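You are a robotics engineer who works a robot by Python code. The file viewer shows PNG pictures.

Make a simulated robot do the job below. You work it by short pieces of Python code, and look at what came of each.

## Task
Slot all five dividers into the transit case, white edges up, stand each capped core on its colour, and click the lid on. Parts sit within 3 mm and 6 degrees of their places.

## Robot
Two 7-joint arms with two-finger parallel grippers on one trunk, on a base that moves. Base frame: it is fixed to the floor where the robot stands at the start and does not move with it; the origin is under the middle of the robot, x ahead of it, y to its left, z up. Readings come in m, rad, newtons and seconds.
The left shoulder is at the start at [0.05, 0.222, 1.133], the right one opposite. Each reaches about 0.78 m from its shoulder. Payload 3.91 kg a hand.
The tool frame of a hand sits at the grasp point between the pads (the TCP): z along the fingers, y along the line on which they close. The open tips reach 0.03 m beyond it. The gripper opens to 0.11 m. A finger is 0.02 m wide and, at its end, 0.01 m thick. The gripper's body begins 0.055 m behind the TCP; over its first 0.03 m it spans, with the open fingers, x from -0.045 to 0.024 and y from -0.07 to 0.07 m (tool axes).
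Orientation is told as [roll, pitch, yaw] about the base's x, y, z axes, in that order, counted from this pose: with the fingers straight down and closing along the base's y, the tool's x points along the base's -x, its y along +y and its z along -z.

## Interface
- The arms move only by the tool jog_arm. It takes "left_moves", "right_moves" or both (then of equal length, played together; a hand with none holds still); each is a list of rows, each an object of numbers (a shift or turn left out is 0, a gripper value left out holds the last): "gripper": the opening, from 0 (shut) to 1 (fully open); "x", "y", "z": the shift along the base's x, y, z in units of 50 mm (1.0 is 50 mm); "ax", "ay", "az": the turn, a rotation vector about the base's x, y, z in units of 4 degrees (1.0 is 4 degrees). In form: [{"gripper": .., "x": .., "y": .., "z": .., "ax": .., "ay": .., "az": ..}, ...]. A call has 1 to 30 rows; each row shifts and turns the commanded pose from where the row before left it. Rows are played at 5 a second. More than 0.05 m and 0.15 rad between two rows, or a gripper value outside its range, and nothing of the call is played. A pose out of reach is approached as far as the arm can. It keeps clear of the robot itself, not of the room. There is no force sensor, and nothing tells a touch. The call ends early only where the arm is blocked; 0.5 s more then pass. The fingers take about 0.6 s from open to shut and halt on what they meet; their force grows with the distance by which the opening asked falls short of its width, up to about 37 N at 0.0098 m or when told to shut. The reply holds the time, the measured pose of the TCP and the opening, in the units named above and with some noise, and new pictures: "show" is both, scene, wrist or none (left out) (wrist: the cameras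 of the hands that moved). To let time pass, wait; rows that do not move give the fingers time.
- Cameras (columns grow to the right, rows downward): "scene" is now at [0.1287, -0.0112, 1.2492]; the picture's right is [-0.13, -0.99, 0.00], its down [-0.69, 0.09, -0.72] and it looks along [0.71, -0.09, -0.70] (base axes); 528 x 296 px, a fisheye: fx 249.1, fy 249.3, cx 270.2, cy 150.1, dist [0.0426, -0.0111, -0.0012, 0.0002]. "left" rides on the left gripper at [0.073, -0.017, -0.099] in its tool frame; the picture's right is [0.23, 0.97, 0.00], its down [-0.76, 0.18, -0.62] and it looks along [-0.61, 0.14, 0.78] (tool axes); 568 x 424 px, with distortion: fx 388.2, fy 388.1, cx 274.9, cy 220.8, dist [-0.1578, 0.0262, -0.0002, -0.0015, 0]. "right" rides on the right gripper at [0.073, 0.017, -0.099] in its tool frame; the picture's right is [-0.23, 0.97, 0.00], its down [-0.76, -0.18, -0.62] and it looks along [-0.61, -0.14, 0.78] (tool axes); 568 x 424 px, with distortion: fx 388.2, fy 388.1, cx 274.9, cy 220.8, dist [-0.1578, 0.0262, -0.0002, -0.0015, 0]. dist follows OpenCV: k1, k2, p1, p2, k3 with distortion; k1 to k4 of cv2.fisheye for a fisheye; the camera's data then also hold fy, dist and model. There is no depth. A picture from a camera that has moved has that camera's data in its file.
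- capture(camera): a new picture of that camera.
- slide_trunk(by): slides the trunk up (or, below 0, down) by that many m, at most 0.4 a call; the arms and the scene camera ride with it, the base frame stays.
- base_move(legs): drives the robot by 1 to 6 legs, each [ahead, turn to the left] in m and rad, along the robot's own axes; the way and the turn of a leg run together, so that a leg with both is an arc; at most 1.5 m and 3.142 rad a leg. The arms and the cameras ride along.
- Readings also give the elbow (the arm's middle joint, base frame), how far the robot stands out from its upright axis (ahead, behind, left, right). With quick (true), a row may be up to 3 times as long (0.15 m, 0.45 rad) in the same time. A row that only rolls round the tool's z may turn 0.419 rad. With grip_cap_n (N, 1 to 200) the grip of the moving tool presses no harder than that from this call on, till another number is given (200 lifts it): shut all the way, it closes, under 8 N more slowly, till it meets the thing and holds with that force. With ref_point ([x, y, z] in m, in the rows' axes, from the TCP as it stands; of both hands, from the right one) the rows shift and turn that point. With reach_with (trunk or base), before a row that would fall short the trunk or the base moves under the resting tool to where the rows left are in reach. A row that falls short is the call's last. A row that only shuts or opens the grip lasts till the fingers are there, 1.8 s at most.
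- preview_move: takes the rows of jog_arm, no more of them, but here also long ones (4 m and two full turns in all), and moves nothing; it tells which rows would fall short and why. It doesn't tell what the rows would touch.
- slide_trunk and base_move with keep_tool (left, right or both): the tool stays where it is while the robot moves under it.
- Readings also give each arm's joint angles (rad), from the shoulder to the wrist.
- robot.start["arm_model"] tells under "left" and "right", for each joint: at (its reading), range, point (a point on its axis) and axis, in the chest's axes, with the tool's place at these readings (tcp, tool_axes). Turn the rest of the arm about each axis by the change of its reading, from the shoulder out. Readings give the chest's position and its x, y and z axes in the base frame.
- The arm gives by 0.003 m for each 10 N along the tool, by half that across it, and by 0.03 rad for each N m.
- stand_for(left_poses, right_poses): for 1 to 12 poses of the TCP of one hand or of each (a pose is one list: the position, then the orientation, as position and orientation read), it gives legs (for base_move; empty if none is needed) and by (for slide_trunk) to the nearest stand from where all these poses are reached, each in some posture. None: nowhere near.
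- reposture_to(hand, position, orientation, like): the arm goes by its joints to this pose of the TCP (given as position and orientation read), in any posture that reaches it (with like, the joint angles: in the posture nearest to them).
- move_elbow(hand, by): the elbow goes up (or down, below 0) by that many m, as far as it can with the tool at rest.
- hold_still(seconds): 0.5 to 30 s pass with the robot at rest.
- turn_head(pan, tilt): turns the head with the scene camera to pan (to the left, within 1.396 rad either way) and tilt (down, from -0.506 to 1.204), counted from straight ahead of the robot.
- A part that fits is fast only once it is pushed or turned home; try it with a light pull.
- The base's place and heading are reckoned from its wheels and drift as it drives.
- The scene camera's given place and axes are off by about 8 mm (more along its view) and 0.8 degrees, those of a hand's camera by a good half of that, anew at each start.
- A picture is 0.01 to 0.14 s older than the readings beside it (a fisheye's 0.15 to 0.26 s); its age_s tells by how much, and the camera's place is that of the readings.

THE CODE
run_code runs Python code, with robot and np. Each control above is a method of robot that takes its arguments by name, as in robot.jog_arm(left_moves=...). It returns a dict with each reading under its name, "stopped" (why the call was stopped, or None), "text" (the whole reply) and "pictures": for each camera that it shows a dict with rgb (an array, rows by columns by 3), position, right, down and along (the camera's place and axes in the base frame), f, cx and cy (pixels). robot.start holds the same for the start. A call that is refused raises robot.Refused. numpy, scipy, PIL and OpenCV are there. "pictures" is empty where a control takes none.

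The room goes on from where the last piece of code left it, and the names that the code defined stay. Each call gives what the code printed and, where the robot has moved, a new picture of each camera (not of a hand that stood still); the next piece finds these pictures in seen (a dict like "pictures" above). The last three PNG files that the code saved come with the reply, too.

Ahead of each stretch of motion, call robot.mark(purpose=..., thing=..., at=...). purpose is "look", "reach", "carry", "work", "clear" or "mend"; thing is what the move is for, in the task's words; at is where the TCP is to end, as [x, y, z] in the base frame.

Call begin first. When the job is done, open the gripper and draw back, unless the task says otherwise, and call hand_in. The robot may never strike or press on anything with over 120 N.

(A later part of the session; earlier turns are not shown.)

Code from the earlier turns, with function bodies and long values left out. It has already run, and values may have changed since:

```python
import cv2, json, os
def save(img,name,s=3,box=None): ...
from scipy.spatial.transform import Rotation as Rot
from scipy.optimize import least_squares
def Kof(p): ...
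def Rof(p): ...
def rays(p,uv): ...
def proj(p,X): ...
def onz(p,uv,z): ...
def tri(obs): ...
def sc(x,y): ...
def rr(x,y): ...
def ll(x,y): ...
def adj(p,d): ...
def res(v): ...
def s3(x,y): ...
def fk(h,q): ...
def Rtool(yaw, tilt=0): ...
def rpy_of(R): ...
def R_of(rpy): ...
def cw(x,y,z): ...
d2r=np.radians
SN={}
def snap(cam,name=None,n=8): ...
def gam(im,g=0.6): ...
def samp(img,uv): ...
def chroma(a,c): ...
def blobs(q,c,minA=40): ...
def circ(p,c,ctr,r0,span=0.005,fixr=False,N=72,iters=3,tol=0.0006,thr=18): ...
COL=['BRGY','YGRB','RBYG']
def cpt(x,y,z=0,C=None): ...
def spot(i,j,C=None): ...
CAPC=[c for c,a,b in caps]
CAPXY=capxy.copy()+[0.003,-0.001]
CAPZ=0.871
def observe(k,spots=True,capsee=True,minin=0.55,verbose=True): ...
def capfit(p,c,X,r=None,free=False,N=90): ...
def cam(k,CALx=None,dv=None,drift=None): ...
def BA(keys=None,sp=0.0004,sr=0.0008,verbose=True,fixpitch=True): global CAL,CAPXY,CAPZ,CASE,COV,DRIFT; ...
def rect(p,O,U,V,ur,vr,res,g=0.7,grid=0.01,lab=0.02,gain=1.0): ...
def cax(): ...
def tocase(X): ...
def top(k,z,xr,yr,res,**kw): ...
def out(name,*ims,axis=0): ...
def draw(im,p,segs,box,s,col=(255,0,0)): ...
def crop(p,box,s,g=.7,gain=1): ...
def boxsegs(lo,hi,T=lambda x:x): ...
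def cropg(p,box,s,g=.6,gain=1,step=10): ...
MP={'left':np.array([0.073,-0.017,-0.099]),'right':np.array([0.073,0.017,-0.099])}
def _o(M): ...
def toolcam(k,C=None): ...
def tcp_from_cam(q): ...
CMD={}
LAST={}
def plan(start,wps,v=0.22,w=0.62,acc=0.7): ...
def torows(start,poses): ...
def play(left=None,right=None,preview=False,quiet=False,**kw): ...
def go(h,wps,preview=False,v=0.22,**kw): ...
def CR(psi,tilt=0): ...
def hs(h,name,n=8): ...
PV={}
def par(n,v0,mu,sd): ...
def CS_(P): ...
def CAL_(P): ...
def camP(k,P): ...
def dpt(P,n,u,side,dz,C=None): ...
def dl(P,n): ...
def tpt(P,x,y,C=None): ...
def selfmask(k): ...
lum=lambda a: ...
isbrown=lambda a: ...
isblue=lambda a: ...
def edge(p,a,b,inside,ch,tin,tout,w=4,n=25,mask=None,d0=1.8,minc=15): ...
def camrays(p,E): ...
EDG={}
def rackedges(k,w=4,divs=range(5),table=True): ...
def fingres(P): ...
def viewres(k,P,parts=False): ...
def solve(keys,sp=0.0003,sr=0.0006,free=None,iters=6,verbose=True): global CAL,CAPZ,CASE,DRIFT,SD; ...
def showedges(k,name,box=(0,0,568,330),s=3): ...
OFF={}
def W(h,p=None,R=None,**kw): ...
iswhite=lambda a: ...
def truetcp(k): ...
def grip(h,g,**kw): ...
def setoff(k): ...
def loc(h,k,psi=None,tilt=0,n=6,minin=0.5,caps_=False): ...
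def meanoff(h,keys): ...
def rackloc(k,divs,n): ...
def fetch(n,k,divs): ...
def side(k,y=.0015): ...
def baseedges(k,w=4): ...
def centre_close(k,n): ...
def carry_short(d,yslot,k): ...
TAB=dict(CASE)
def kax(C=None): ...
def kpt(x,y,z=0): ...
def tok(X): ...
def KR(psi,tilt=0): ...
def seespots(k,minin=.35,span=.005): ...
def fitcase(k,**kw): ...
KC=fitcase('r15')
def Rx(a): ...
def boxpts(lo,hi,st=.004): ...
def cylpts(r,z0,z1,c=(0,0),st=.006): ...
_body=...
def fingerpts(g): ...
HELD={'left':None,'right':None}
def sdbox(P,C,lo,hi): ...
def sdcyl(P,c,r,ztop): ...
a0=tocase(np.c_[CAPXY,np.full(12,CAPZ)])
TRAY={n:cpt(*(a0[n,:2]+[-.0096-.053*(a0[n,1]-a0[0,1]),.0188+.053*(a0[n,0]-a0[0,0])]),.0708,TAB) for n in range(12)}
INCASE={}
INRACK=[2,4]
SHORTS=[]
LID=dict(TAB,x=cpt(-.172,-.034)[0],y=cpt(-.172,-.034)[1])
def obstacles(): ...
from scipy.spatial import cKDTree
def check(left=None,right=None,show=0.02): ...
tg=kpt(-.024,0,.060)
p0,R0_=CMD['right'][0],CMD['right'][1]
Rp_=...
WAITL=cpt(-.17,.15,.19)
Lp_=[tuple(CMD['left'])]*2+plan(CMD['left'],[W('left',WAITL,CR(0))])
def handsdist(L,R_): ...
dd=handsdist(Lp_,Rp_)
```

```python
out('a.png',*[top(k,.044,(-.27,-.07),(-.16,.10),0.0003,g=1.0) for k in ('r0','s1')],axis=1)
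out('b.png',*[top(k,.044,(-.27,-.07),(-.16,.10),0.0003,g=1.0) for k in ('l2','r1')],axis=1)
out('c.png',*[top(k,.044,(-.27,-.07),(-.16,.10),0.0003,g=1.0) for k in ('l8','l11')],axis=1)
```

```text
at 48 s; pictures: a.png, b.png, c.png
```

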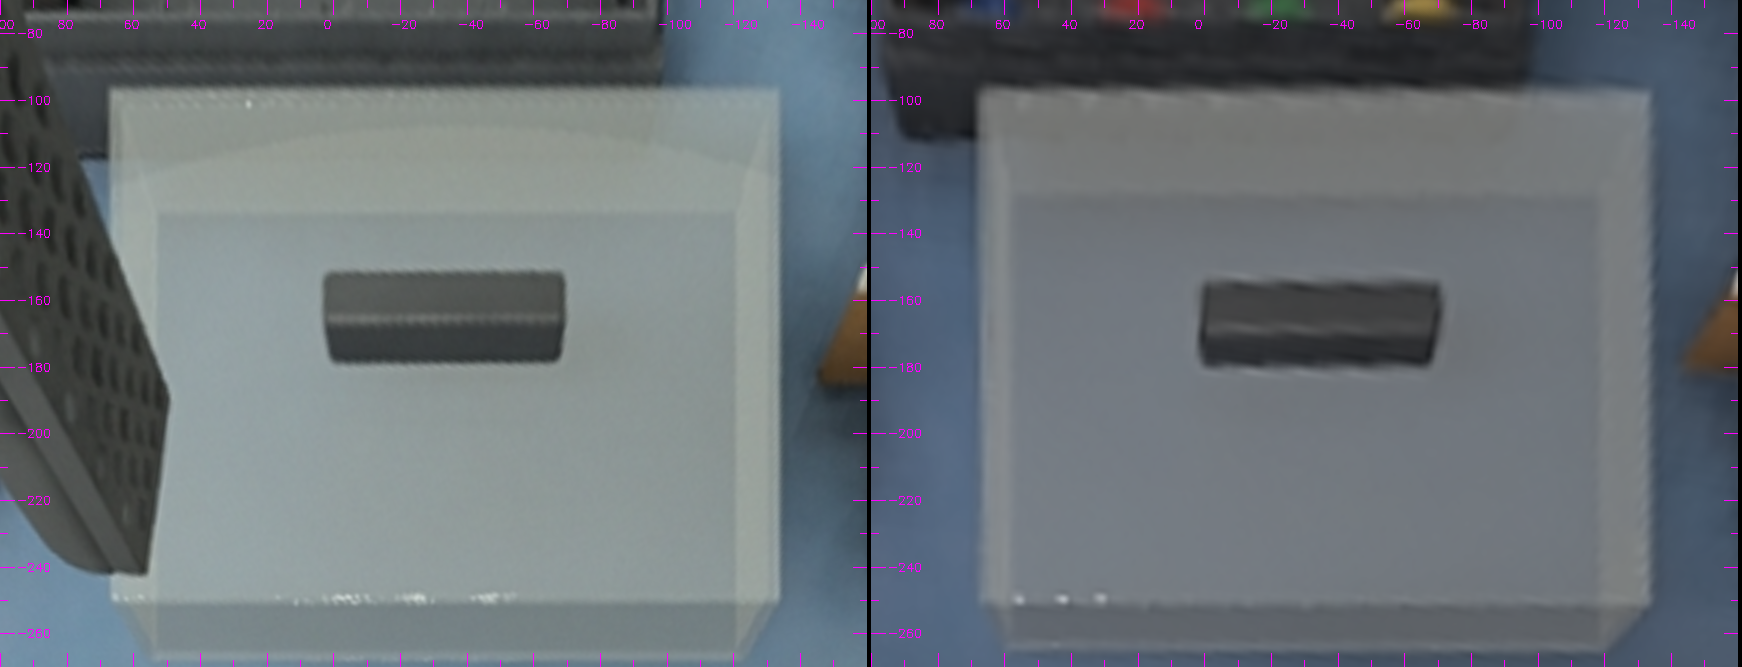

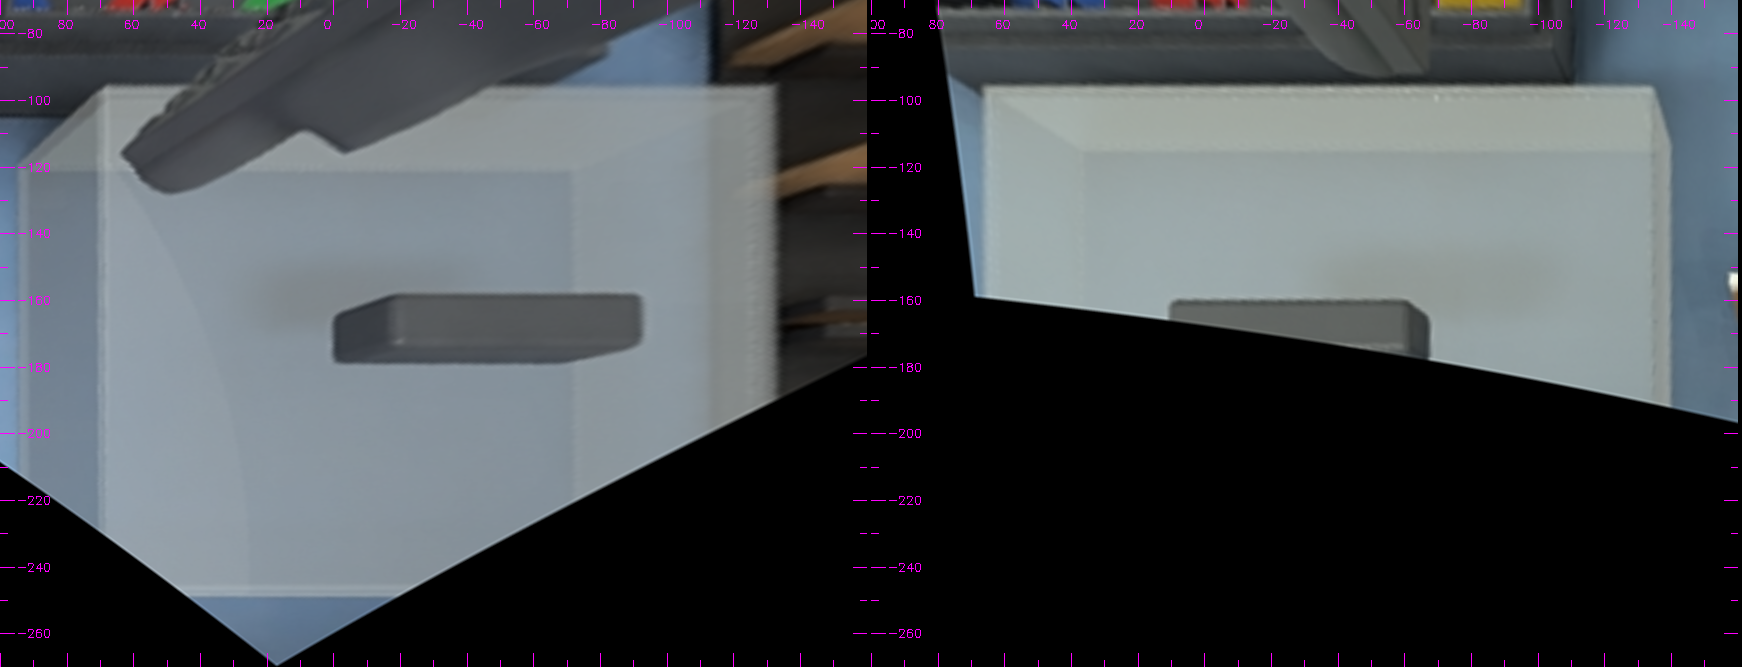

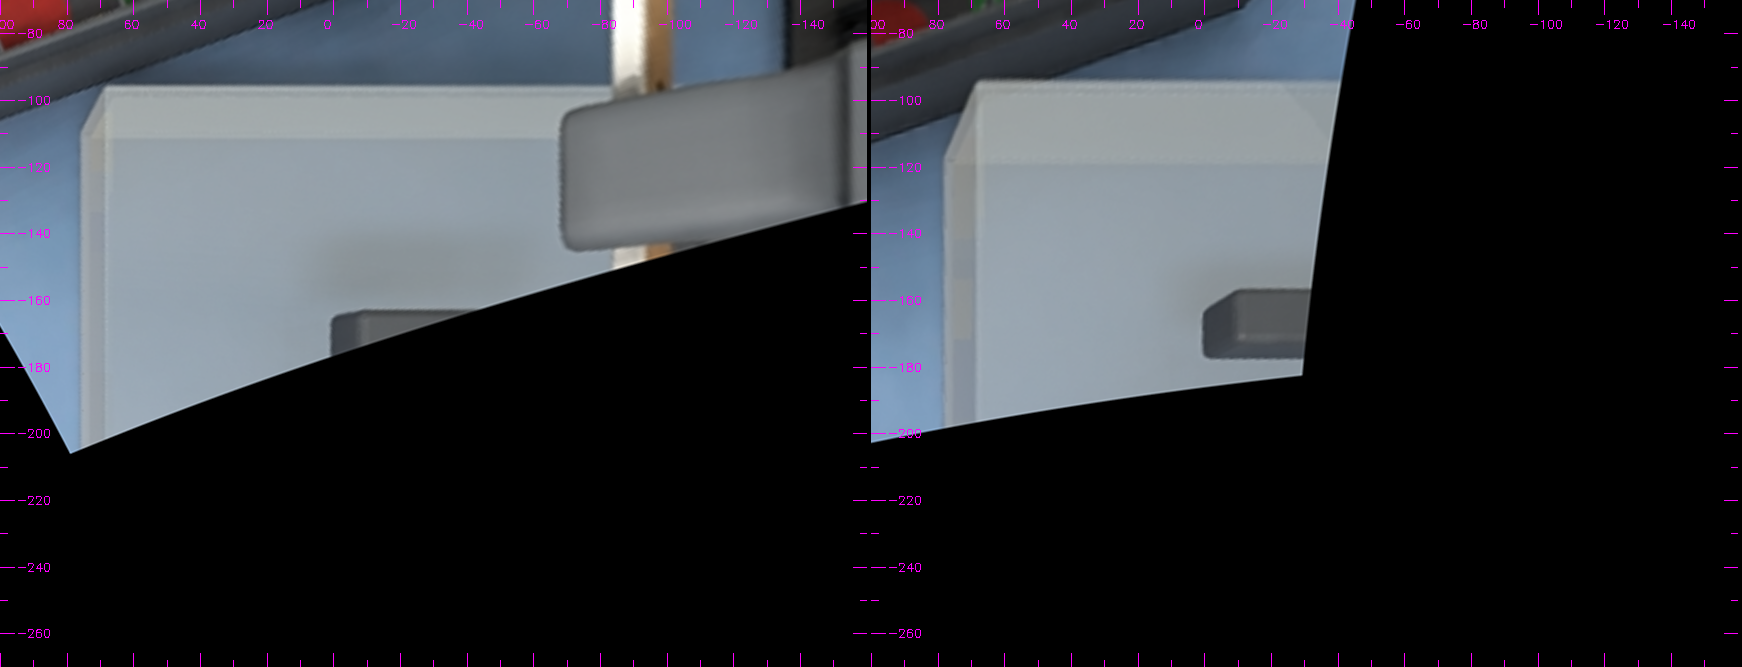

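```python
LID.update(x=cpt(-.1723,-.033,0,TAB)[0],y=cpt(-.1723,-.033,0,TAB)[1])
grip('right',0,quiet=True)
p0,R0_=CMD['right'][0].copy(),CMD['right'][1].copy()
c0=cpt(-.0035,.0819,0,TAB); c1=cpt(-.004,0,0,TAB); wp=[]
for s_ in (.25,.5,.75,1):
    Rz=Rot.from_euler('z',-d2r(20.06)*s_).as_matrix()
    wp.append(dict(p=c0+(c1-c0)*s_+Rz@(p0-c0)+[0,0,.0003],R=Rz@R0_,v=.06))
robot.mark(purpose='mend',thing='transit case',at=list(wp[-1]['p']))
go('right',wp)
KC.update(x=c1[0],y=c1[1],yaw=TAB['yaw'])
hs('right','r21'); snap('scene','s21'); snap('left','l12'); SN['l12']['gap']=.003
for k in ('l12','s21','r21'):
    try: C=fitcase(k)
    except Exception as e: print(k,e)
t,R=truetcp('r21'); print(tocase(t)*1e3)
out('c.png',*[rect(toolcam(k),[0,0,0.0100],[1,0,0],[0,1,0],(.065,-.01),(-.008,.008),0.00006,g=.7,grid=.002,lab=.01) for k in ('r20','r21')])
```

```text
right t 51.0 rows 11 case xyz mm [-29.4   0.9  61.8] err mm [-0.9  2.8  0.3] rot err mrad [ 5.5 -3.3  2.3] gap 0.0021 q [ 1.42  0.13 -1.62  1.17 -1.68  1.45 -0.54]
r21 cam-derived tcp - cmd mm [-0.85  2.77 -1.8 ] rot [ 6.3 -2.1  2.4] | cam-read in tool [-0.09  0.04  2.08]
l12 [((0, 0), np.float64(0.36)), ((0, 1), np.float64(0.36)), ((0, 2), np.float64(0.37))] res mm 0.03 case in table frame [-2.9  1.6] deg 1.05
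s21 need at least one array to concatenate
r21 [((0, 1), np.float64(0.76)), ((1, 1), np.float64(0.82)), ((1, 2), np.float64(0.69)), ((1, 3), np.float64(0.64)), ((2, 1), np.float64(0.36)), ((2, 2), np.float64(0.61)), ((2, 3), np.float64(0.52))] res mm 0.54 case in table frame [-5.6  1.8] deg 0.99
[[-29.3804   0.791   59.6975]]
at 51 s; pictures: scene, right, c.png
```

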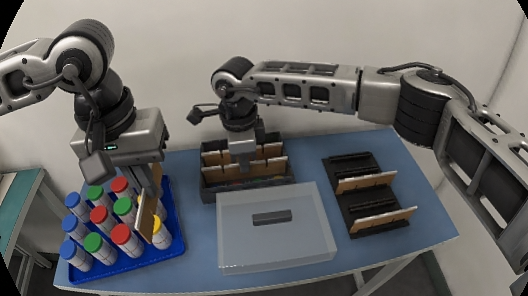

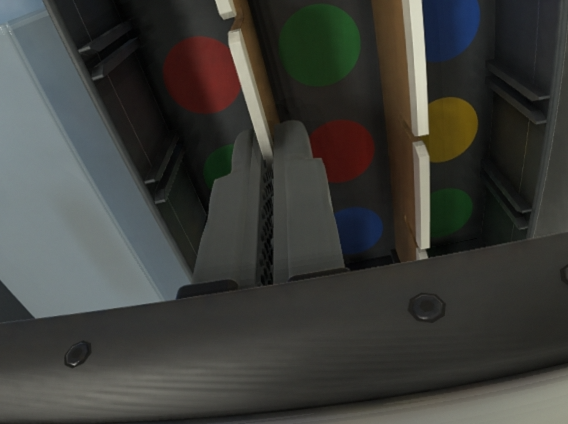

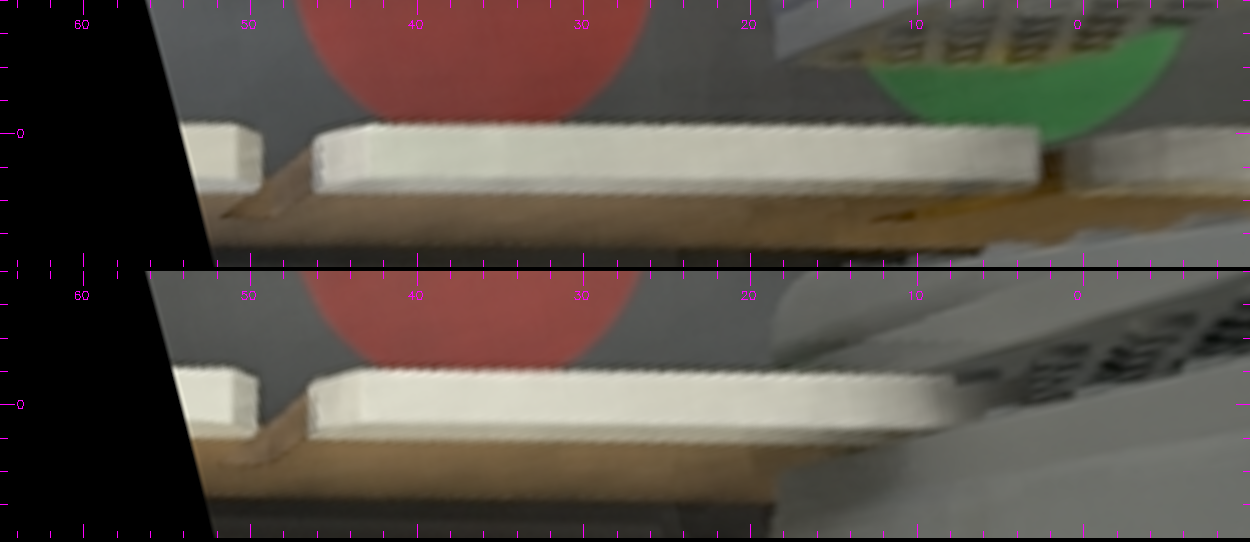

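```python
def spotedges(p,C,span=.004,N=90,skip=()):
    H,W=p['img'].shape[:2]; E=[];ID=[]
    for i in range(3):
      for j in range(4):
        if (i,j) in skip: continue
        ctr=spot(i,j,C); c=(ctr-p['position'])@Rof(p)
        if c[2]<.03 or np.hypot(c[0],c[1])>1.15*c[2]: continue
        an=np.arange(N)*2*np.pi/N; rs=.016+np.linspace(-span,span,41)
        P=ctr+np.stack([np.cos(an)[:,None]*rs,np.sin(an)[:,None]*rs,0*an[:,None]*rs],-1)
        uv=proj(p,P.reshape(-1,3)).reshape(N,-1,2); A=samp(p['img'],uv); a=chroma(A,COL[i][j])
        ok=(uv[...,0].min(1)>1)&(uv[...,0].max(1)<W-2)&(uv[...,1].min(1)>1)&(uv[...,1].max(1)<H-2)
        for n in np.where(ok)[0]:
            hi=a[n,:4].mean(); lo=a[n,-4:].mean(); o=A[n,-4:].mean(0); ii=A[n,:4].mean(0)
            if hi-lo<16 or hi<18 or o.max()-o.min()>0.3*o.max()+4 or o.mean()>135 or hi<0.33*ii.max(): continue
            if COL[i][j]=='Y' and ii[2]>0.42*ii[0]: continue
            if COL[i][j]=='R' and ii[1]>0.55*ii[0]: continue
            m=(hi+lo)/2; x=np.where((a[n,:-1]>=m)&(a[n,1:]<m))[0]
            if len(x)==0: continue
            x=x[0]; t=(a[n,x]-m)/(a[n,x]-a[n,x+1]); E.append(uv[n,x]*(1-t)+uv[n,x+1]*t); ID.append((i,j))
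    return np.array(E).reshape(-1,2),ID
def rel(k,psi=0,tilt=0,show=None,skip=(),sp=.0012):
    q=SN[k]; q['dv']=np.zeros(6)
    for span in (.006,.003,.002):
        p=cam(k); E,ID=spotedges(p,KC,span,skip=skip)
        if len(E)<20: print('too few spot edges',len(E)); return setoff(k)
        r_=camrays(p,E); Cn=np.array([spot(*a,KC) for a in ID])
        def fn(dv,raw=False):
            p=cam(k,None,dv); d=r_@Rof(p).T; Q=p['position']+d*((KC['z']-p['position'][2])/d[:,2])[:,None]
            e=np.linalg.norm(Q[:,:2]-Cn[:,:2],axis=1)-.016
            if raw: return e
            s_=.0003 if span<.005 else .001
            return np.r_[np.sign(e)*np.sqrt(np.log1p((e/s_)**2))*s_/.0003,dv/([sp]*3+[.0012]*3)]
        f=least_squares(fn,q['dv'],x_scale=1e-3); q['dv']=f.x
    e=fn(f.x,True); inl=np.abs(e)<.0003; t,R=setoff(k)
    from collections import Counter
    print(k,'inl',dict(Counter([a for a,b in zip(ID,inl) if b])),'rms',round(e[inl].std()*1e3,2),'dv',np.round(f.x*1e3,1))
    print('   TCP in case mm',np.round(tok(t)[0]*1e3,2),'rot mrad',np.round(kax()@Rot.from_matrix(R@KR(psi,tilt).T).as_rotvec()*1e3,1))
    if show:
        im=crop(cam(k),(0,0,568,330),2,.55)
        for a,b in zip(E,inl): cv2.circle(im,tuple(np.round((a+.5)*2-.5).astype(int)),1,(255,0,255) if b else (0,255,255),-1)
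        out(show,im)
    return t,R
KC.update(x=cpt(-.0047,.0018,0,TAB)[0],y=cpt(-.0047,.0018,0,TAB)[1],yaw=TAB['yaw']+d2r(1.0))
OFF['left']=(np.array([0.3,1.2,-0.4])*1e-3,np.eye(3)); OFF['right']=(np.array([-0.3,2.2,-1.4])*1e-3,np.eye(3))
robot.mark(purpose='clear',thing='transit case',at=list(CMD['right'][0]+[0,0,.05]))
grip('right',.018,quiet=True)
def fetchplan(n):
    p0,R0_=CMD['right'][:2]; tg=cpt(PV['d',n,'x'],PV['d',n,'y'],PV['dz']+.010)
    return tg,plan(CMD['right'],[dict(p=p0+[0,0,.03]),dict(p=p0+[0,0,.058],r=.025),W('right',tg+[0,0,.058],CR(-90),r=.025),W('right',tg+[0,0,.022]),W('right',tg,g=.014,v=.1)])
tg,Rp_=fetchplan(2)
tl_=kpt(0,.048,.115)
Lp_=[tuple(CMD['left'])]*4+plan(CMD['left'],[W('left',tl_+[0,0,.035],KR(0),r=.025),W('left',tl_,v=.1)])
c=check(Lp_,Rp_); o=play(left=Lp_,right=Rp_,preview=True)
if min(c.values())>.004 and 'every row is in reach' in o['text']:
    robot.mark(purpose='carry',thing='short divider',at=list(kpt(0,.048,.058)))
    play(left=Lp_,right=Rp_)
    hs('left','l13'); hs('right','r22'); snap('scene','s22'); rel('l13',0,show='a.png')
```

```text
rows 12 {'left-held-casewall': (16.0, 12.0), 'left-held-longs': (7.0, 12.0), 'right-fing-longs': (6.9, 1.25), 'right-fing-rack': (5.5, 11.0), 'hands': (87.6, 0.0)}
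12 rows every row is in reach
left t 54.4 rows 12 case xyz mm [ -7.7  49.8 114.5] err mm [-1.9  0.9 -0.9] rot err mrad [4.  0.6 1.7] gap 0.0019 q [ 1.65  0.22 -1.79  1.19 -1.42  1.41 -2.16]
right t 54.4 rows 12 case xyz mm [-107.4 -250.3   63.4] err mm [-0.7  3.5  1.4] rot err mrad [ 0.  0. -6.] gap 0.0145 q [ 1.43  0.98 -1.65  1.83 -1.7   1.4  -0.71]
l13 cam-derived tcp - cmd mm [-0.48  0.84 -1.39] rot [1.7 3.2 0.7] | cam-read in tool [-1.36 -0.26  0.47]
r22 cam-derived tcp - cmd mm [-1.75  2.71 -0.47] rot [ 3.2  0.6 -6.6] | cam-read in tool [-0.68 -1.15  1.84]
l13 inl {(0, 0): 36, (0, 1): 35, (1, 0): 31, (1, 1): 56, (1, 2): 58, (1, 3): 57, (2, 1): 28, (2, 2): 30, (2, 3): 27} rms 0.06 dv [ 0.1 -0.1  0.1 -1.2 -0.6 -0.4]
   TCP in case mm [ -0.73  47.78 113.99] rot mrad [1.7 1.5 0.7]
at 54 s; pictures: scene, right, left, a.png
```

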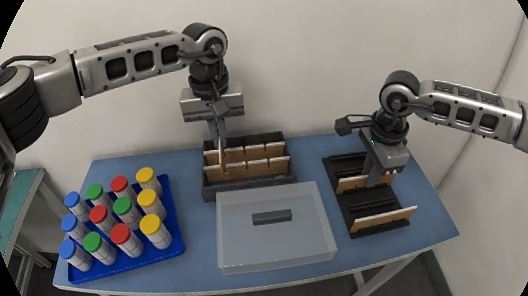

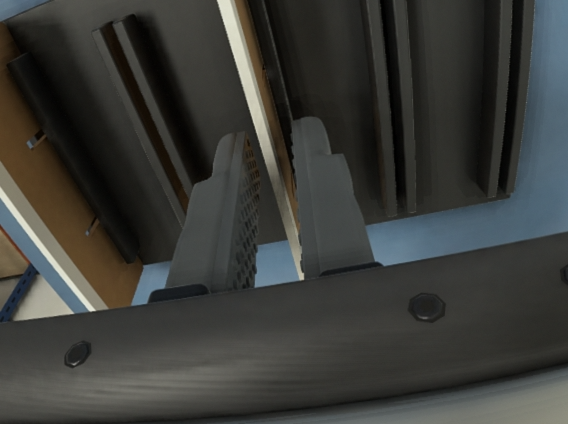

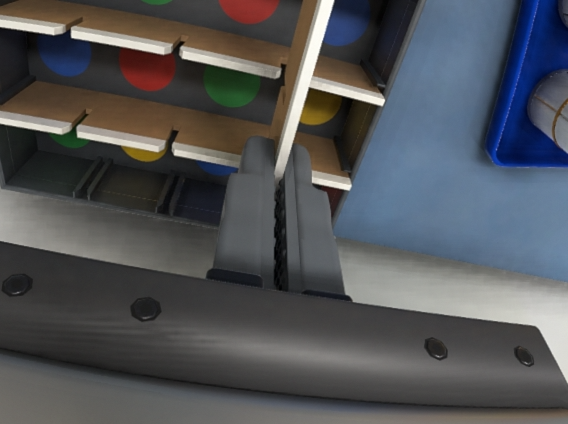

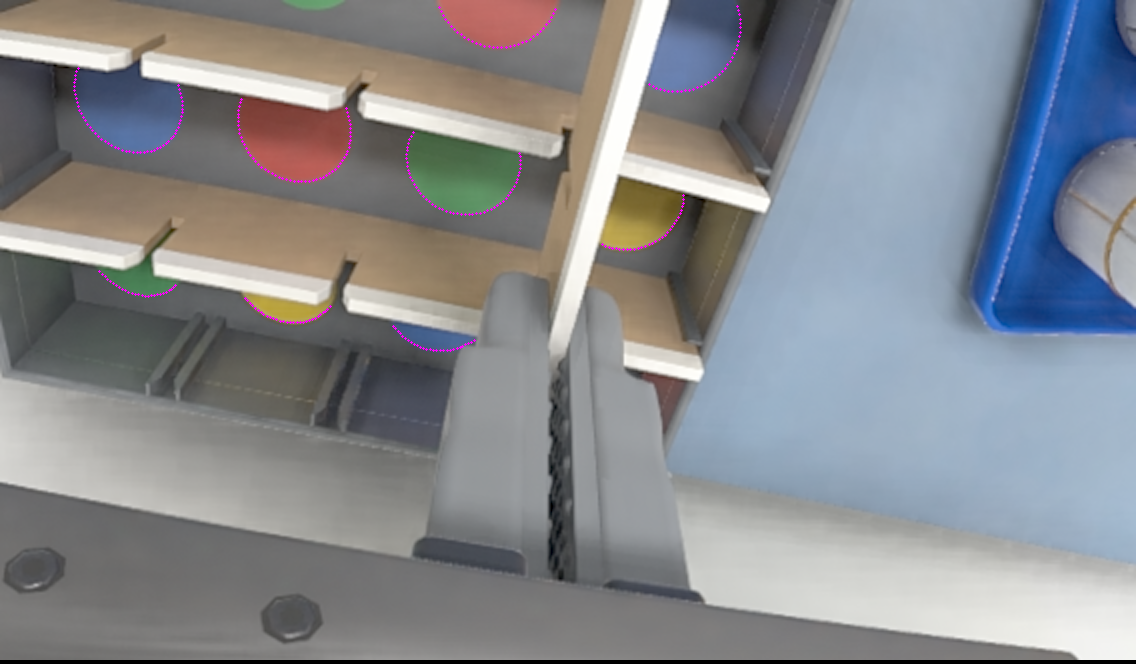

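```python
def ktop(k,z,xr,yr,res,**kw):
    A=kax(); return rect(cam(k),kpt(0,0,z),A[1],A[0],(yr[1],yr[0]),(xr[1],xr[0]),res,**kw)
out('a.png',ktop('l13',.0498,(-.04,.04),(-.06,.10),0.00012,g=.7,grid=.002,lab=.01))
out('b.png',*[rect(toolcam(k),[0,0,0.058],[1,0,0],[0,1,0],(.05,.005),(-.006,.010),0.00005,g=.7,grid=.001,lab=.005) for k in ('l11','l13')],rect(toolcam('l13'),[0,0,0.008],[1,0,0],[0,1,0],(.05,.005),(-.008,.008),0.00005,g=.7,grid=.001,lab=.005))
```

```text
at 54 s; pictures: a.png, b.png
```

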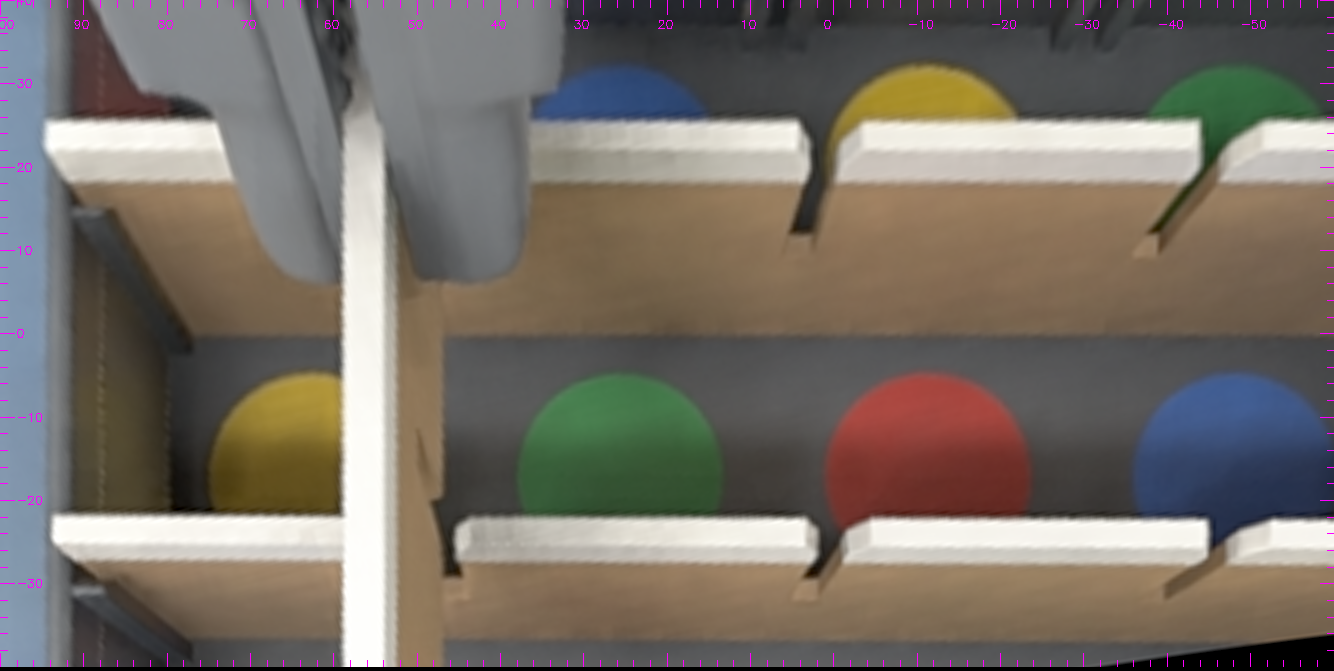

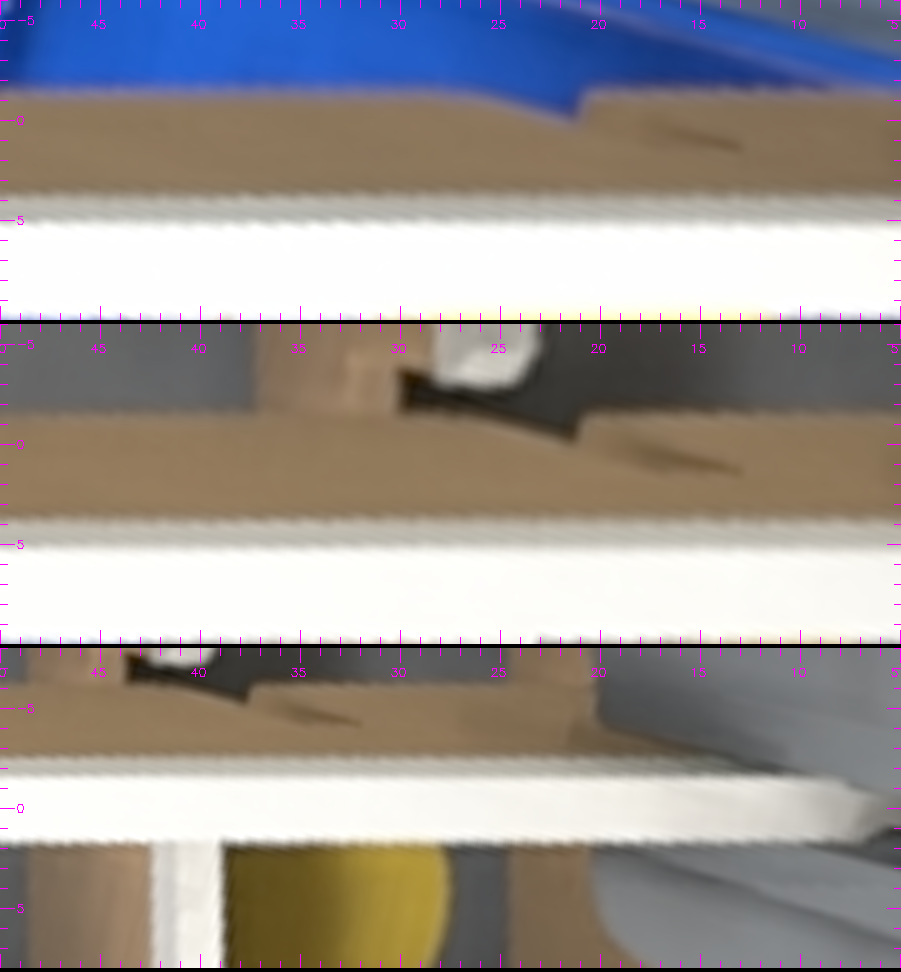

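```python
robot.mark(purpose='carry',thing='short divider',at=list(kpt(0,.048,.058)))
go('left',[W('left',kpt(.0001,.0479,.109),KR(0),v=.025),W('left',kpt(.0001,.0479,.094),v=.03),W('left',kpt(.0001,.0479,.0573),v=.045)])
hs('left','l14'); rel('l14',0,show='a.png')
out('b.png',*[rect(toolcam(k),[0,0,0.008],[1,0,0],[0,1,0],(.06,.005),(-.03,.012),0.00008,g=.7,grid=.001,lab=.005) for k in ('l13','l14')],axis=1)
```

```text
left t 56.4 rows 8 case xyz mm [-5.7 50.4 59.7] err mm [-0.8  1.6  1. ] rot err mrad [3.8 0.1 2.4] gap 0.0019 q [ 1.55  0.2  -1.83  1.14 -1.48  1.32 -2.17]
l14 cam-derived tcp - cmd mm [ 1.85  1.5  -0.68] rot [ 1.1 -0.5  1.6] | cam-read in tool [-2.57 -0.44  1.66]
l14 inl {(0, 0): 51, (0, 1): 47, (0, 2): 28, (1, 0): 21, (1, 1): 33, (1, 2): 42, (1, 3): 26, (2, 2): 3, (2, 3): 1} rms 0.04 dv [ 0.8 -1.4 -1.   0.  -0.1  1. ]
   TCP in case mm [ 0.57 48.53 57.89] rot mrad [-0.2 -2.   0.1]
at 56 s; pictures: scene, left, a.png, b.png
```

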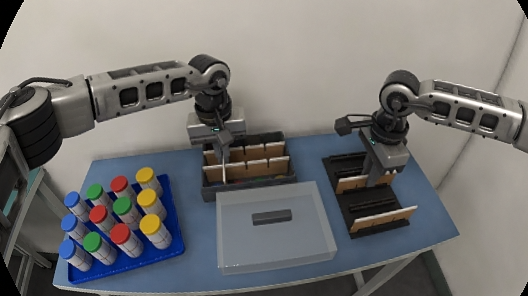

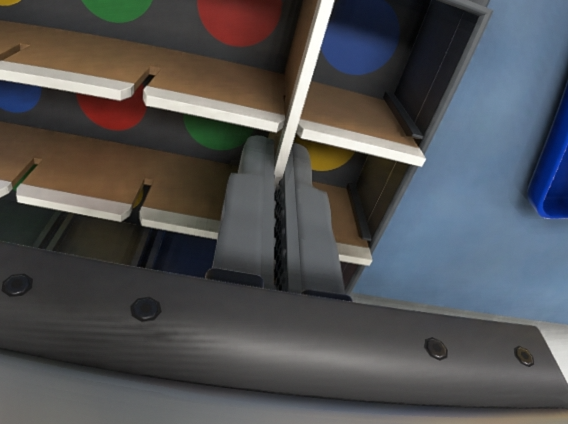

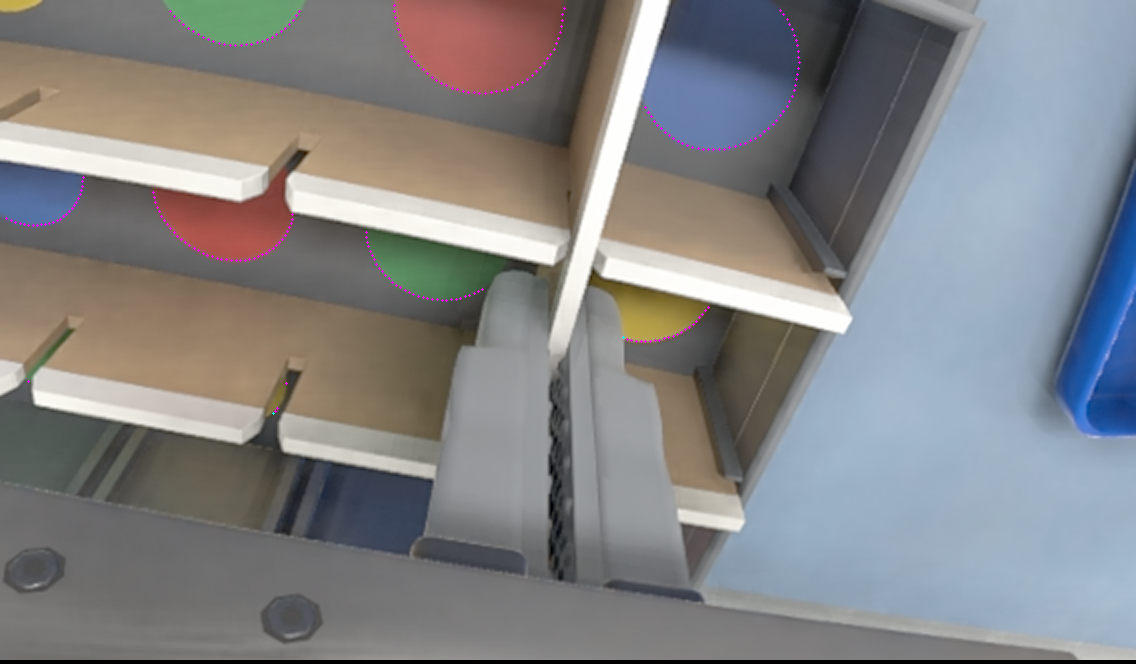

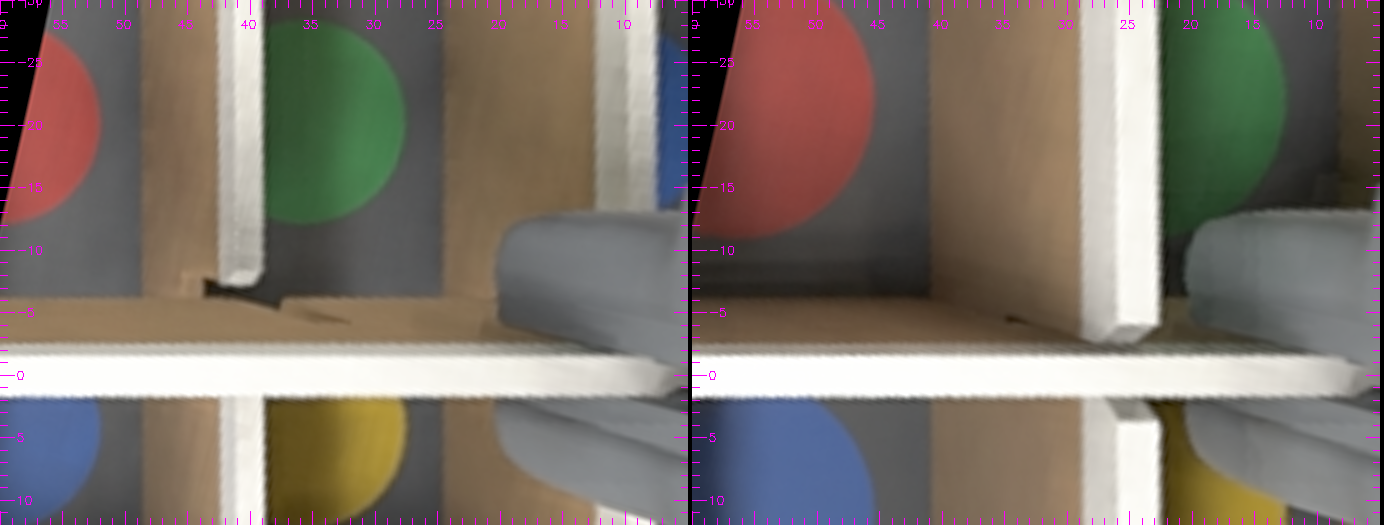

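```python
def rackloc(k,divs,n):
    for w in (6,3):
        rackedges(k,w=w,divs=divs,table=False); baseedges(k,w)
        solve([k],free=lambda n:type(n)==tuple and n[0]=='dv',sp=0.0007,sr=0.001,verbose=False,iters=3)
    t,R=setoff(k); d=R.T@(dpt(PV,n,0,0,0)-t)
    print('divider top centre in tool',np.round(d*1e3,2),'end',np.round(R.T@(dpt(PV,n,.07,0,0)-t)*1e3,2),[e[0] for e in EDG[k]]); return d
D2=rackloc('r22',[2,4],2)
# where the cores stand now
def seecaps(k,ns,tol=.006):
    p=cam(k); o_={}
    for n in ns:
        X=TRAY[n]
        c=(X-p['position'])@Rof(p)
        if c[2]<.03: continue
        o=capfit(p,CAPC[n],X)
        if o: o=capfit(p,CAPC[n],o[0])
        if o and np.linalg.norm(o[0]-X)<tol: o_[n]=o[0]; print(k,n,CAPC[n],np.round(tocase(o[0])[0,:2]*1e3,1),'d',np.round((tocase(o[0])-tocase(X))[0,:2]*1e3,1),round(o[2],2),round(o[3]*1e3,2))
    return o_
a=seecaps('s21',range(12)); b=seecaps('l11',range(12)); c=seecaps('l7',range(12))
ex,ey,ez=cax(); p=cam('r17'); X=TRAY[4]; d=X-p['position']; d[2]=0; d/=np.linalg.norm(d); u=np.cross(d,ez)
p2=cam('l7'); d2=X-p2['position']; d2[2]=0; d2/=np.linalg.norm(d2); u2=np.cross(d2,ez)
O=np.r_[X[:2],TAB['z']]
out('a.png',rect(p,O-d*.019,u,ez,(-.03,.03),(.09,-.012),.00015,g=.8,grid=.002,lab=.01),rect(p2,O-d2*.019,u2,ez,(-.03,.03),(.09,-.012),.00015,g=.8,grid=.002,lab=.01),rect(p,O,u,ez,(-.03,.03),(.09,-.012),.00015,g=.8,grid=.002,lab=.01),axis=1)
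```

```text
divider top centre in tool [-0.1   0.03 10.85] end [69.9  -0.45 11.06] [('sil', 2), ('wb', 2), ('sil', 4), ('wb', 4), ('end', 4, -1), 'ry']
s21 1 R [-187.9  246.5] d [-0.7 -0.1] 0.78 0.14
s21 2 G [-205.3  306.2] d [-1.8 -0.3] 0.79 0.29
s21 3 B [-221.8  366.6] d [-2.1 -0. ] 0.52 0.18
s21 5 G [-125.3  256.2] d [-0.9  0.3] 0.82 0.13
s21 6 R [-142.3  310.2] d [-1.   0.3] 0.77 0.16
s21 9 R [-69.7 278.5] d [-2.3 -0.7] 0.67 0.16
s21 11 B [-100.9  400.5] d [-0.8  1.2] 0.52 0.13
l11 0 Y [-169.   185.9] d [ 1.7 -0.8] 0.8 0.09
l11 1 R [-186.  246.] d [ 1.1 -0.5] 1.0 0.15
l11 2 G [-202.8  305.8] d [ 0.7 -0.8] 0.97 0.13
l11 4 Y [-109.4  202.7] d [ 1.5 -0.4] 0.6 0.13
l11 5 G [-123.4  255.7] d [ 1.1 -0.3] 0.96 0.11
l11 6 R [-140.3  309.4] d [ 1.  -0.5] 1.0 0.18
l11 9 R [-66.2 278.8] d [ 1.2 -0.4] 1.0 0.11
l11 10 G [-82.5 338.7] d [ 1.2 -0.7] 1.0 0.16
l7 4 Y [-110.9  200.9] d [-0.  -2.2] 1.0 0.14
l7 5 G [-125.1  253.8] d [-0.6 -2.2] 0.5 0.14
l7 8 Y [-51.6 217.1] d [-0.4 -2.2] 1.0 0.1
l7 9 R [-67.9 276.8] d [-0.5 -2.4] 1.0 0.08
at 56 s; pictures: a.png
```

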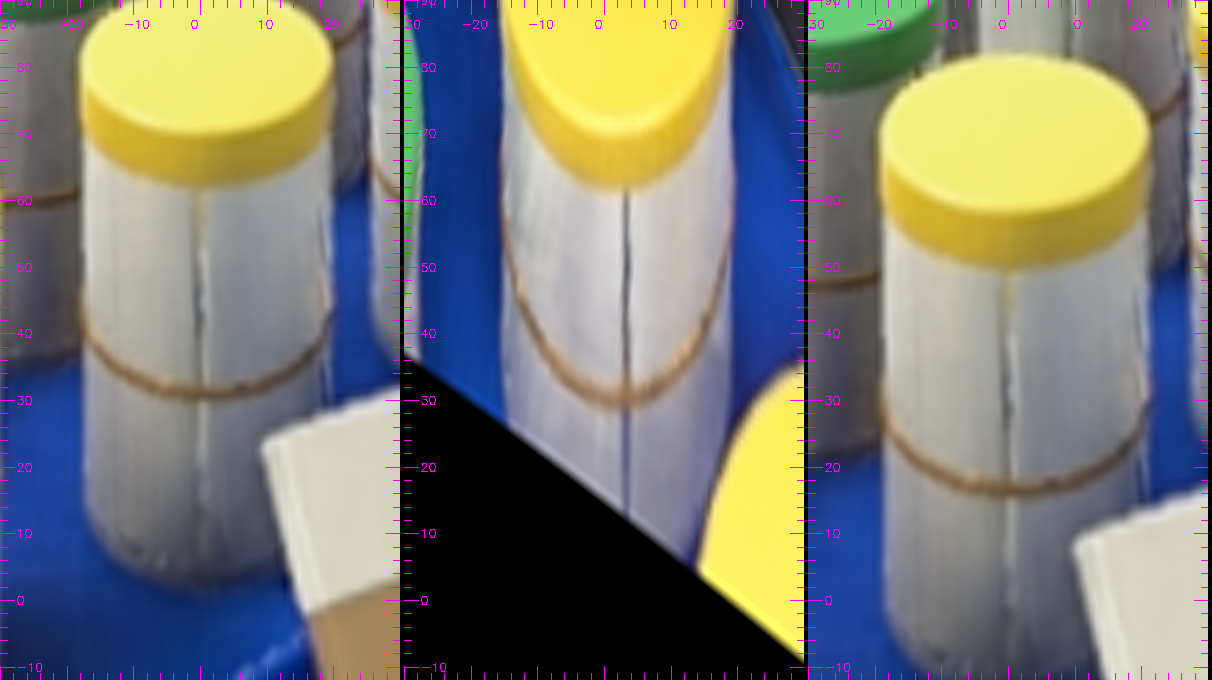

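```python
for n in range(12):
    if n in b and n in a: TRAY[n]=(a[n]+b[n])/2
    elif n in a: TRAY[n]=a[n]
    elif n in b: TRAY[n]=b[n]
TILT=12
def coretcp(top,R): return np.array(top)-[0,0,.004]-R[:,2]*.021
SHORTS.append(.048)
robot.mark(purpose='clear',thing='short divider',at=list(CMD['left'][0]+[0,0,.05]))
play(left=[(CMD['left'][0],CMD['left'][1],.018/.11)],right=[(CMD['right'][0],CMD['right'][1],0)],quiet=True); print(LAST['left_finger_gap'],LAST['right_finger_gap'])
HELD['left']=None; INRACK.remove(2)
def heldshort(d): return (boxpts((d[0]-.07,-.0015,d[2]),(d[0]+.07,.0015,d[2]+.05)),.003)
HELD['right']=heldshort(D2)
def shortplan(d,yslot):
    p0=CMD['right'][0]; tg=kpt(d[0]-.0003,yslot,d[2]+.050+.050+.0065)
    return tg,plan(CMD['right'],[dict(p=p0+[0,0,.02],v=.08),dict(p=p0+[0,0,.062]),dict(p=p0+[0,0,.08],r=.018),W('right',tg+[0,0,.025],KR(0),r=.02),W('right',tg,v=.1)])
OFF['right']=(np.array([0.0,2.5,-0.7])*1e-3,np.eye(3)); OFF['left']=(np.array([0.3,1.0,-0.8])*1e-3,np.eye(3))
tg,Rp_=shortplan(D2,0); print(tok(tg)*1e3)
p0=CMD['left'][0]; Rg=CR(-20,TILT); hv=coretcp(TRAY[10],Rg)+[0,0,.045]
Lp_=plan(CMD['left'],[dict(p=p0+[0,0,.035]),dict(p=p0+[0,0,.085],r=.04),W('left',hv,Rg,g=.052)])
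c=check(Lp_,Rp_); o=play(left=Lp_,right=Rp_,preview=True)
if min(c.values())>.004 and 'every row is in reach' in o['text']:
    robot.mark(purpose='carry',thing='short divider',at=list(kpt(0,0,.061)))
    play(left=Lp_,right=Rp_)
    hs('left','l15'); hs('right','r23'); snap('scene','s23'); rel('r23',0,show='a.png')
    out('b.png',rect(toolcam('r23'),[0,0,D2[2]+.05],[1,0,0],[0,1,0],(.05,.005),(.006,-.010),0.00005,g=.7,grid=.001,lab=.005))
```

```text
0.0179 0.0017
[[ -0.4004   0.     117.3503]]
rows 18 {'left-fing-longs': (11.6, 0.0), 'left-fing-shorts': (7.4, 0.0), 'right-held-table': (5.0, 0.0), 'right-held-casewall': (15.5, 18.0), 'right-held-longs': (6.5, 18.0), 'hands': (155.4, 0.0)}
18 rows every row is in reach
left t 61.0 rows 18 case xyz mm [-87.7 340.7 132.9] err mm [-0.9  1.3 -0.3] rot err mrad [ 4.4 -2.6  4.3] gap 0.0514 q [ 1.76  1.26 -1.84  1.89 -1.61  1.27 -2.84]
right t 61.0 rows 18 case xyz mm [ -6.    2.5 116.9] err mm [-1.   3.  -1.2] rot err mrad [ 4.5 -3.4  0.8] gap 0.0017 q [ 1.52  0.08 -1.58  1.05 -1.6   1.53 -2.2 ]
l15 cam-derived tcp - cmd mm [-0.63  2.49 -0.14] rot [ 1.7 -2.   4. ] | cam-read in tool [-0.02  1.23 -0.11]
r23 cam-derived tcp - cmd mm [-2.41  3.08 -2.37] rot [ 4.9 -3.  -0.5] | cam-read in tool [1.39 0.24 1.2 ]
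r23 inl {(0, 1): 7, (0, 2): 30, (0, 3): 65, (1, 0): 39, (1, 1): 51, (1, 2): 36, (1, 3): 51, (2, 0): 25, (2, 1): 22, (2, 3): 31} rms 0.05 dv [-0.2  2.   0.3  0.2 -0.3  0.1]
   TCP in case mm [ -1.11   0.33 116.7 ] rot mrad [ 4.2 -3.5 -0.8]
at 61 s; pictures: scene, right, left, a.png, b.png
```

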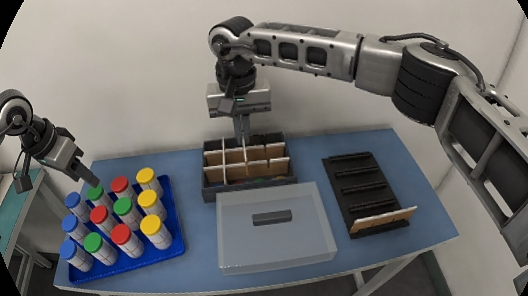

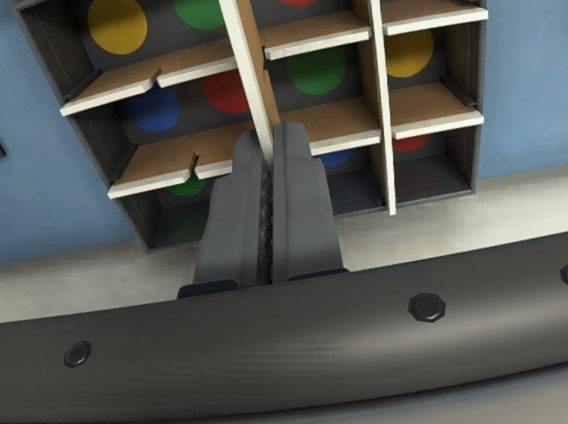

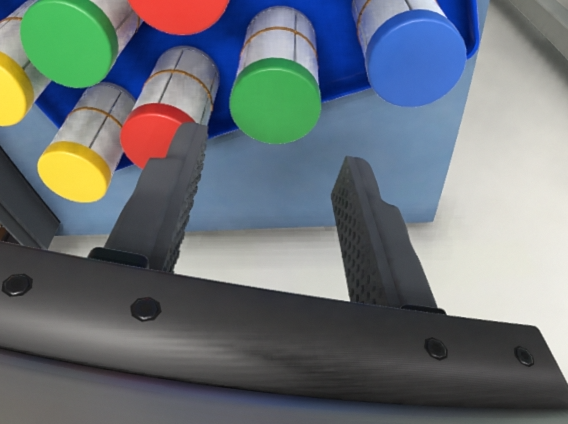

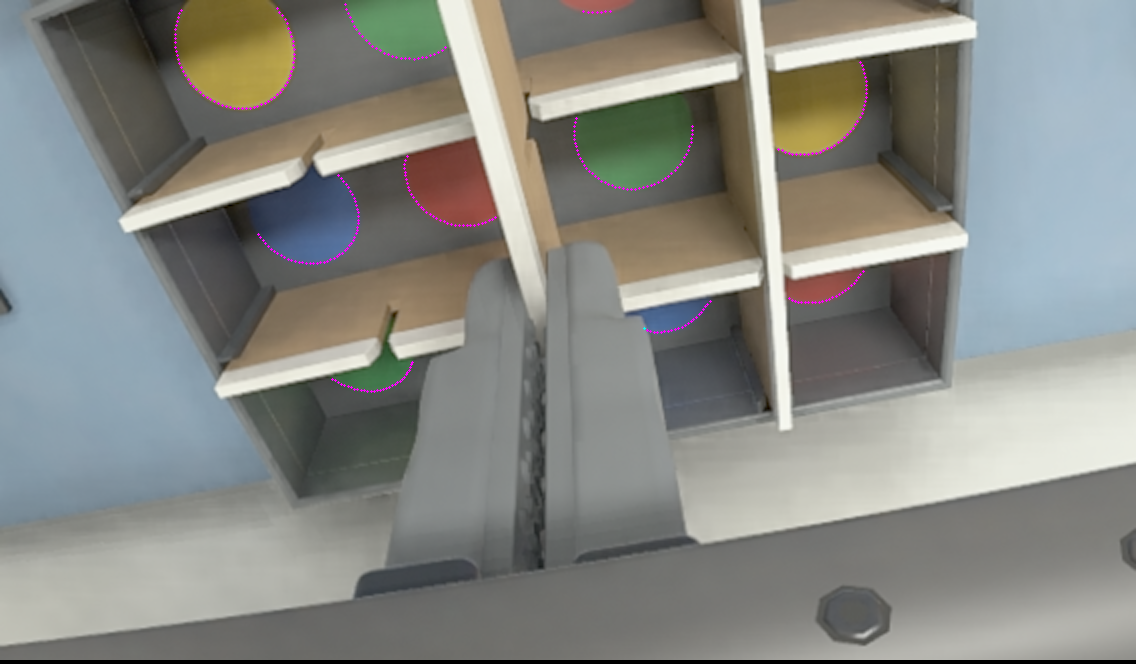

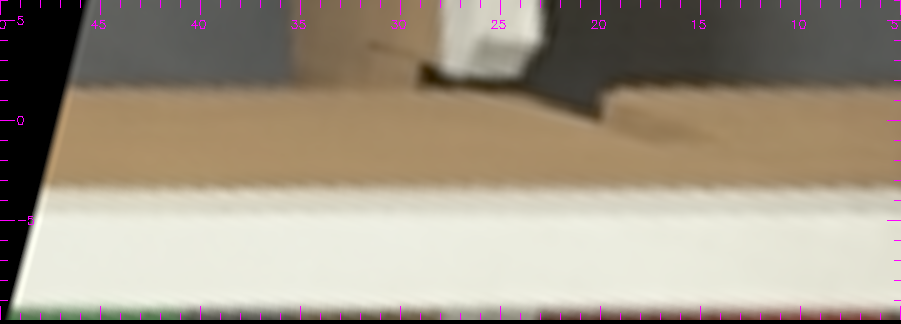

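```python
def insert_short(x,y,ztop,k):
    go('right',[W('right',kpt(x,y,ztop+.101),KR(0),v=.025),W('right',kpt(x,y,ztop+.086),v=.03),W('right',kpt(x,y,ztop+.0493),v=.045)])
    hs('right',k); rel(k,0,show='a.png')
insert_short(-.0007,0,D2[2],'r24')
out('b.png',*[rect(toolcam(k),[0,0,D2[2]],[1,0,0],[0,1,0],(.06,.005),(-.02,.02),0.00008,g=.7,grid=.001,lab=.005) for k in ('r23','r24')],axis=1)
```

```text
right t 62.8 rows 8 case xyz mm [-6.4  0.9 62.1] err mm [-1.7  1.7  0.6] rot err mrad [ 2.3 -0.1 -1.1] gap 0.0017 q [ 1.44  0.06 -1.63  1.   -1.65  1.44 -2.22]
r24 cam-derived tcp - cmd mm [-1.55  2.73  0.14] rot [ 0.7 -1.9 -1.9] | cam-read in tool [-0.26  1.    0.44]
r24 inl {(0, 1): 33, (0, 2): 46, (0, 3): 90, (1, 0): 28, (1, 1): 31, (1, 2): 23, (1, 3): 47, (2, 3): 2} rms 0.04 dv [ 0.5  0.1 -0.  -0.1 -1.2  0.9]
   TCP in case mm [-1.29  0.49 61.74] rot mrad [-4.2  1.4 -2.5]
at 63 s; pictures: scene, right, a.png, b.png
```

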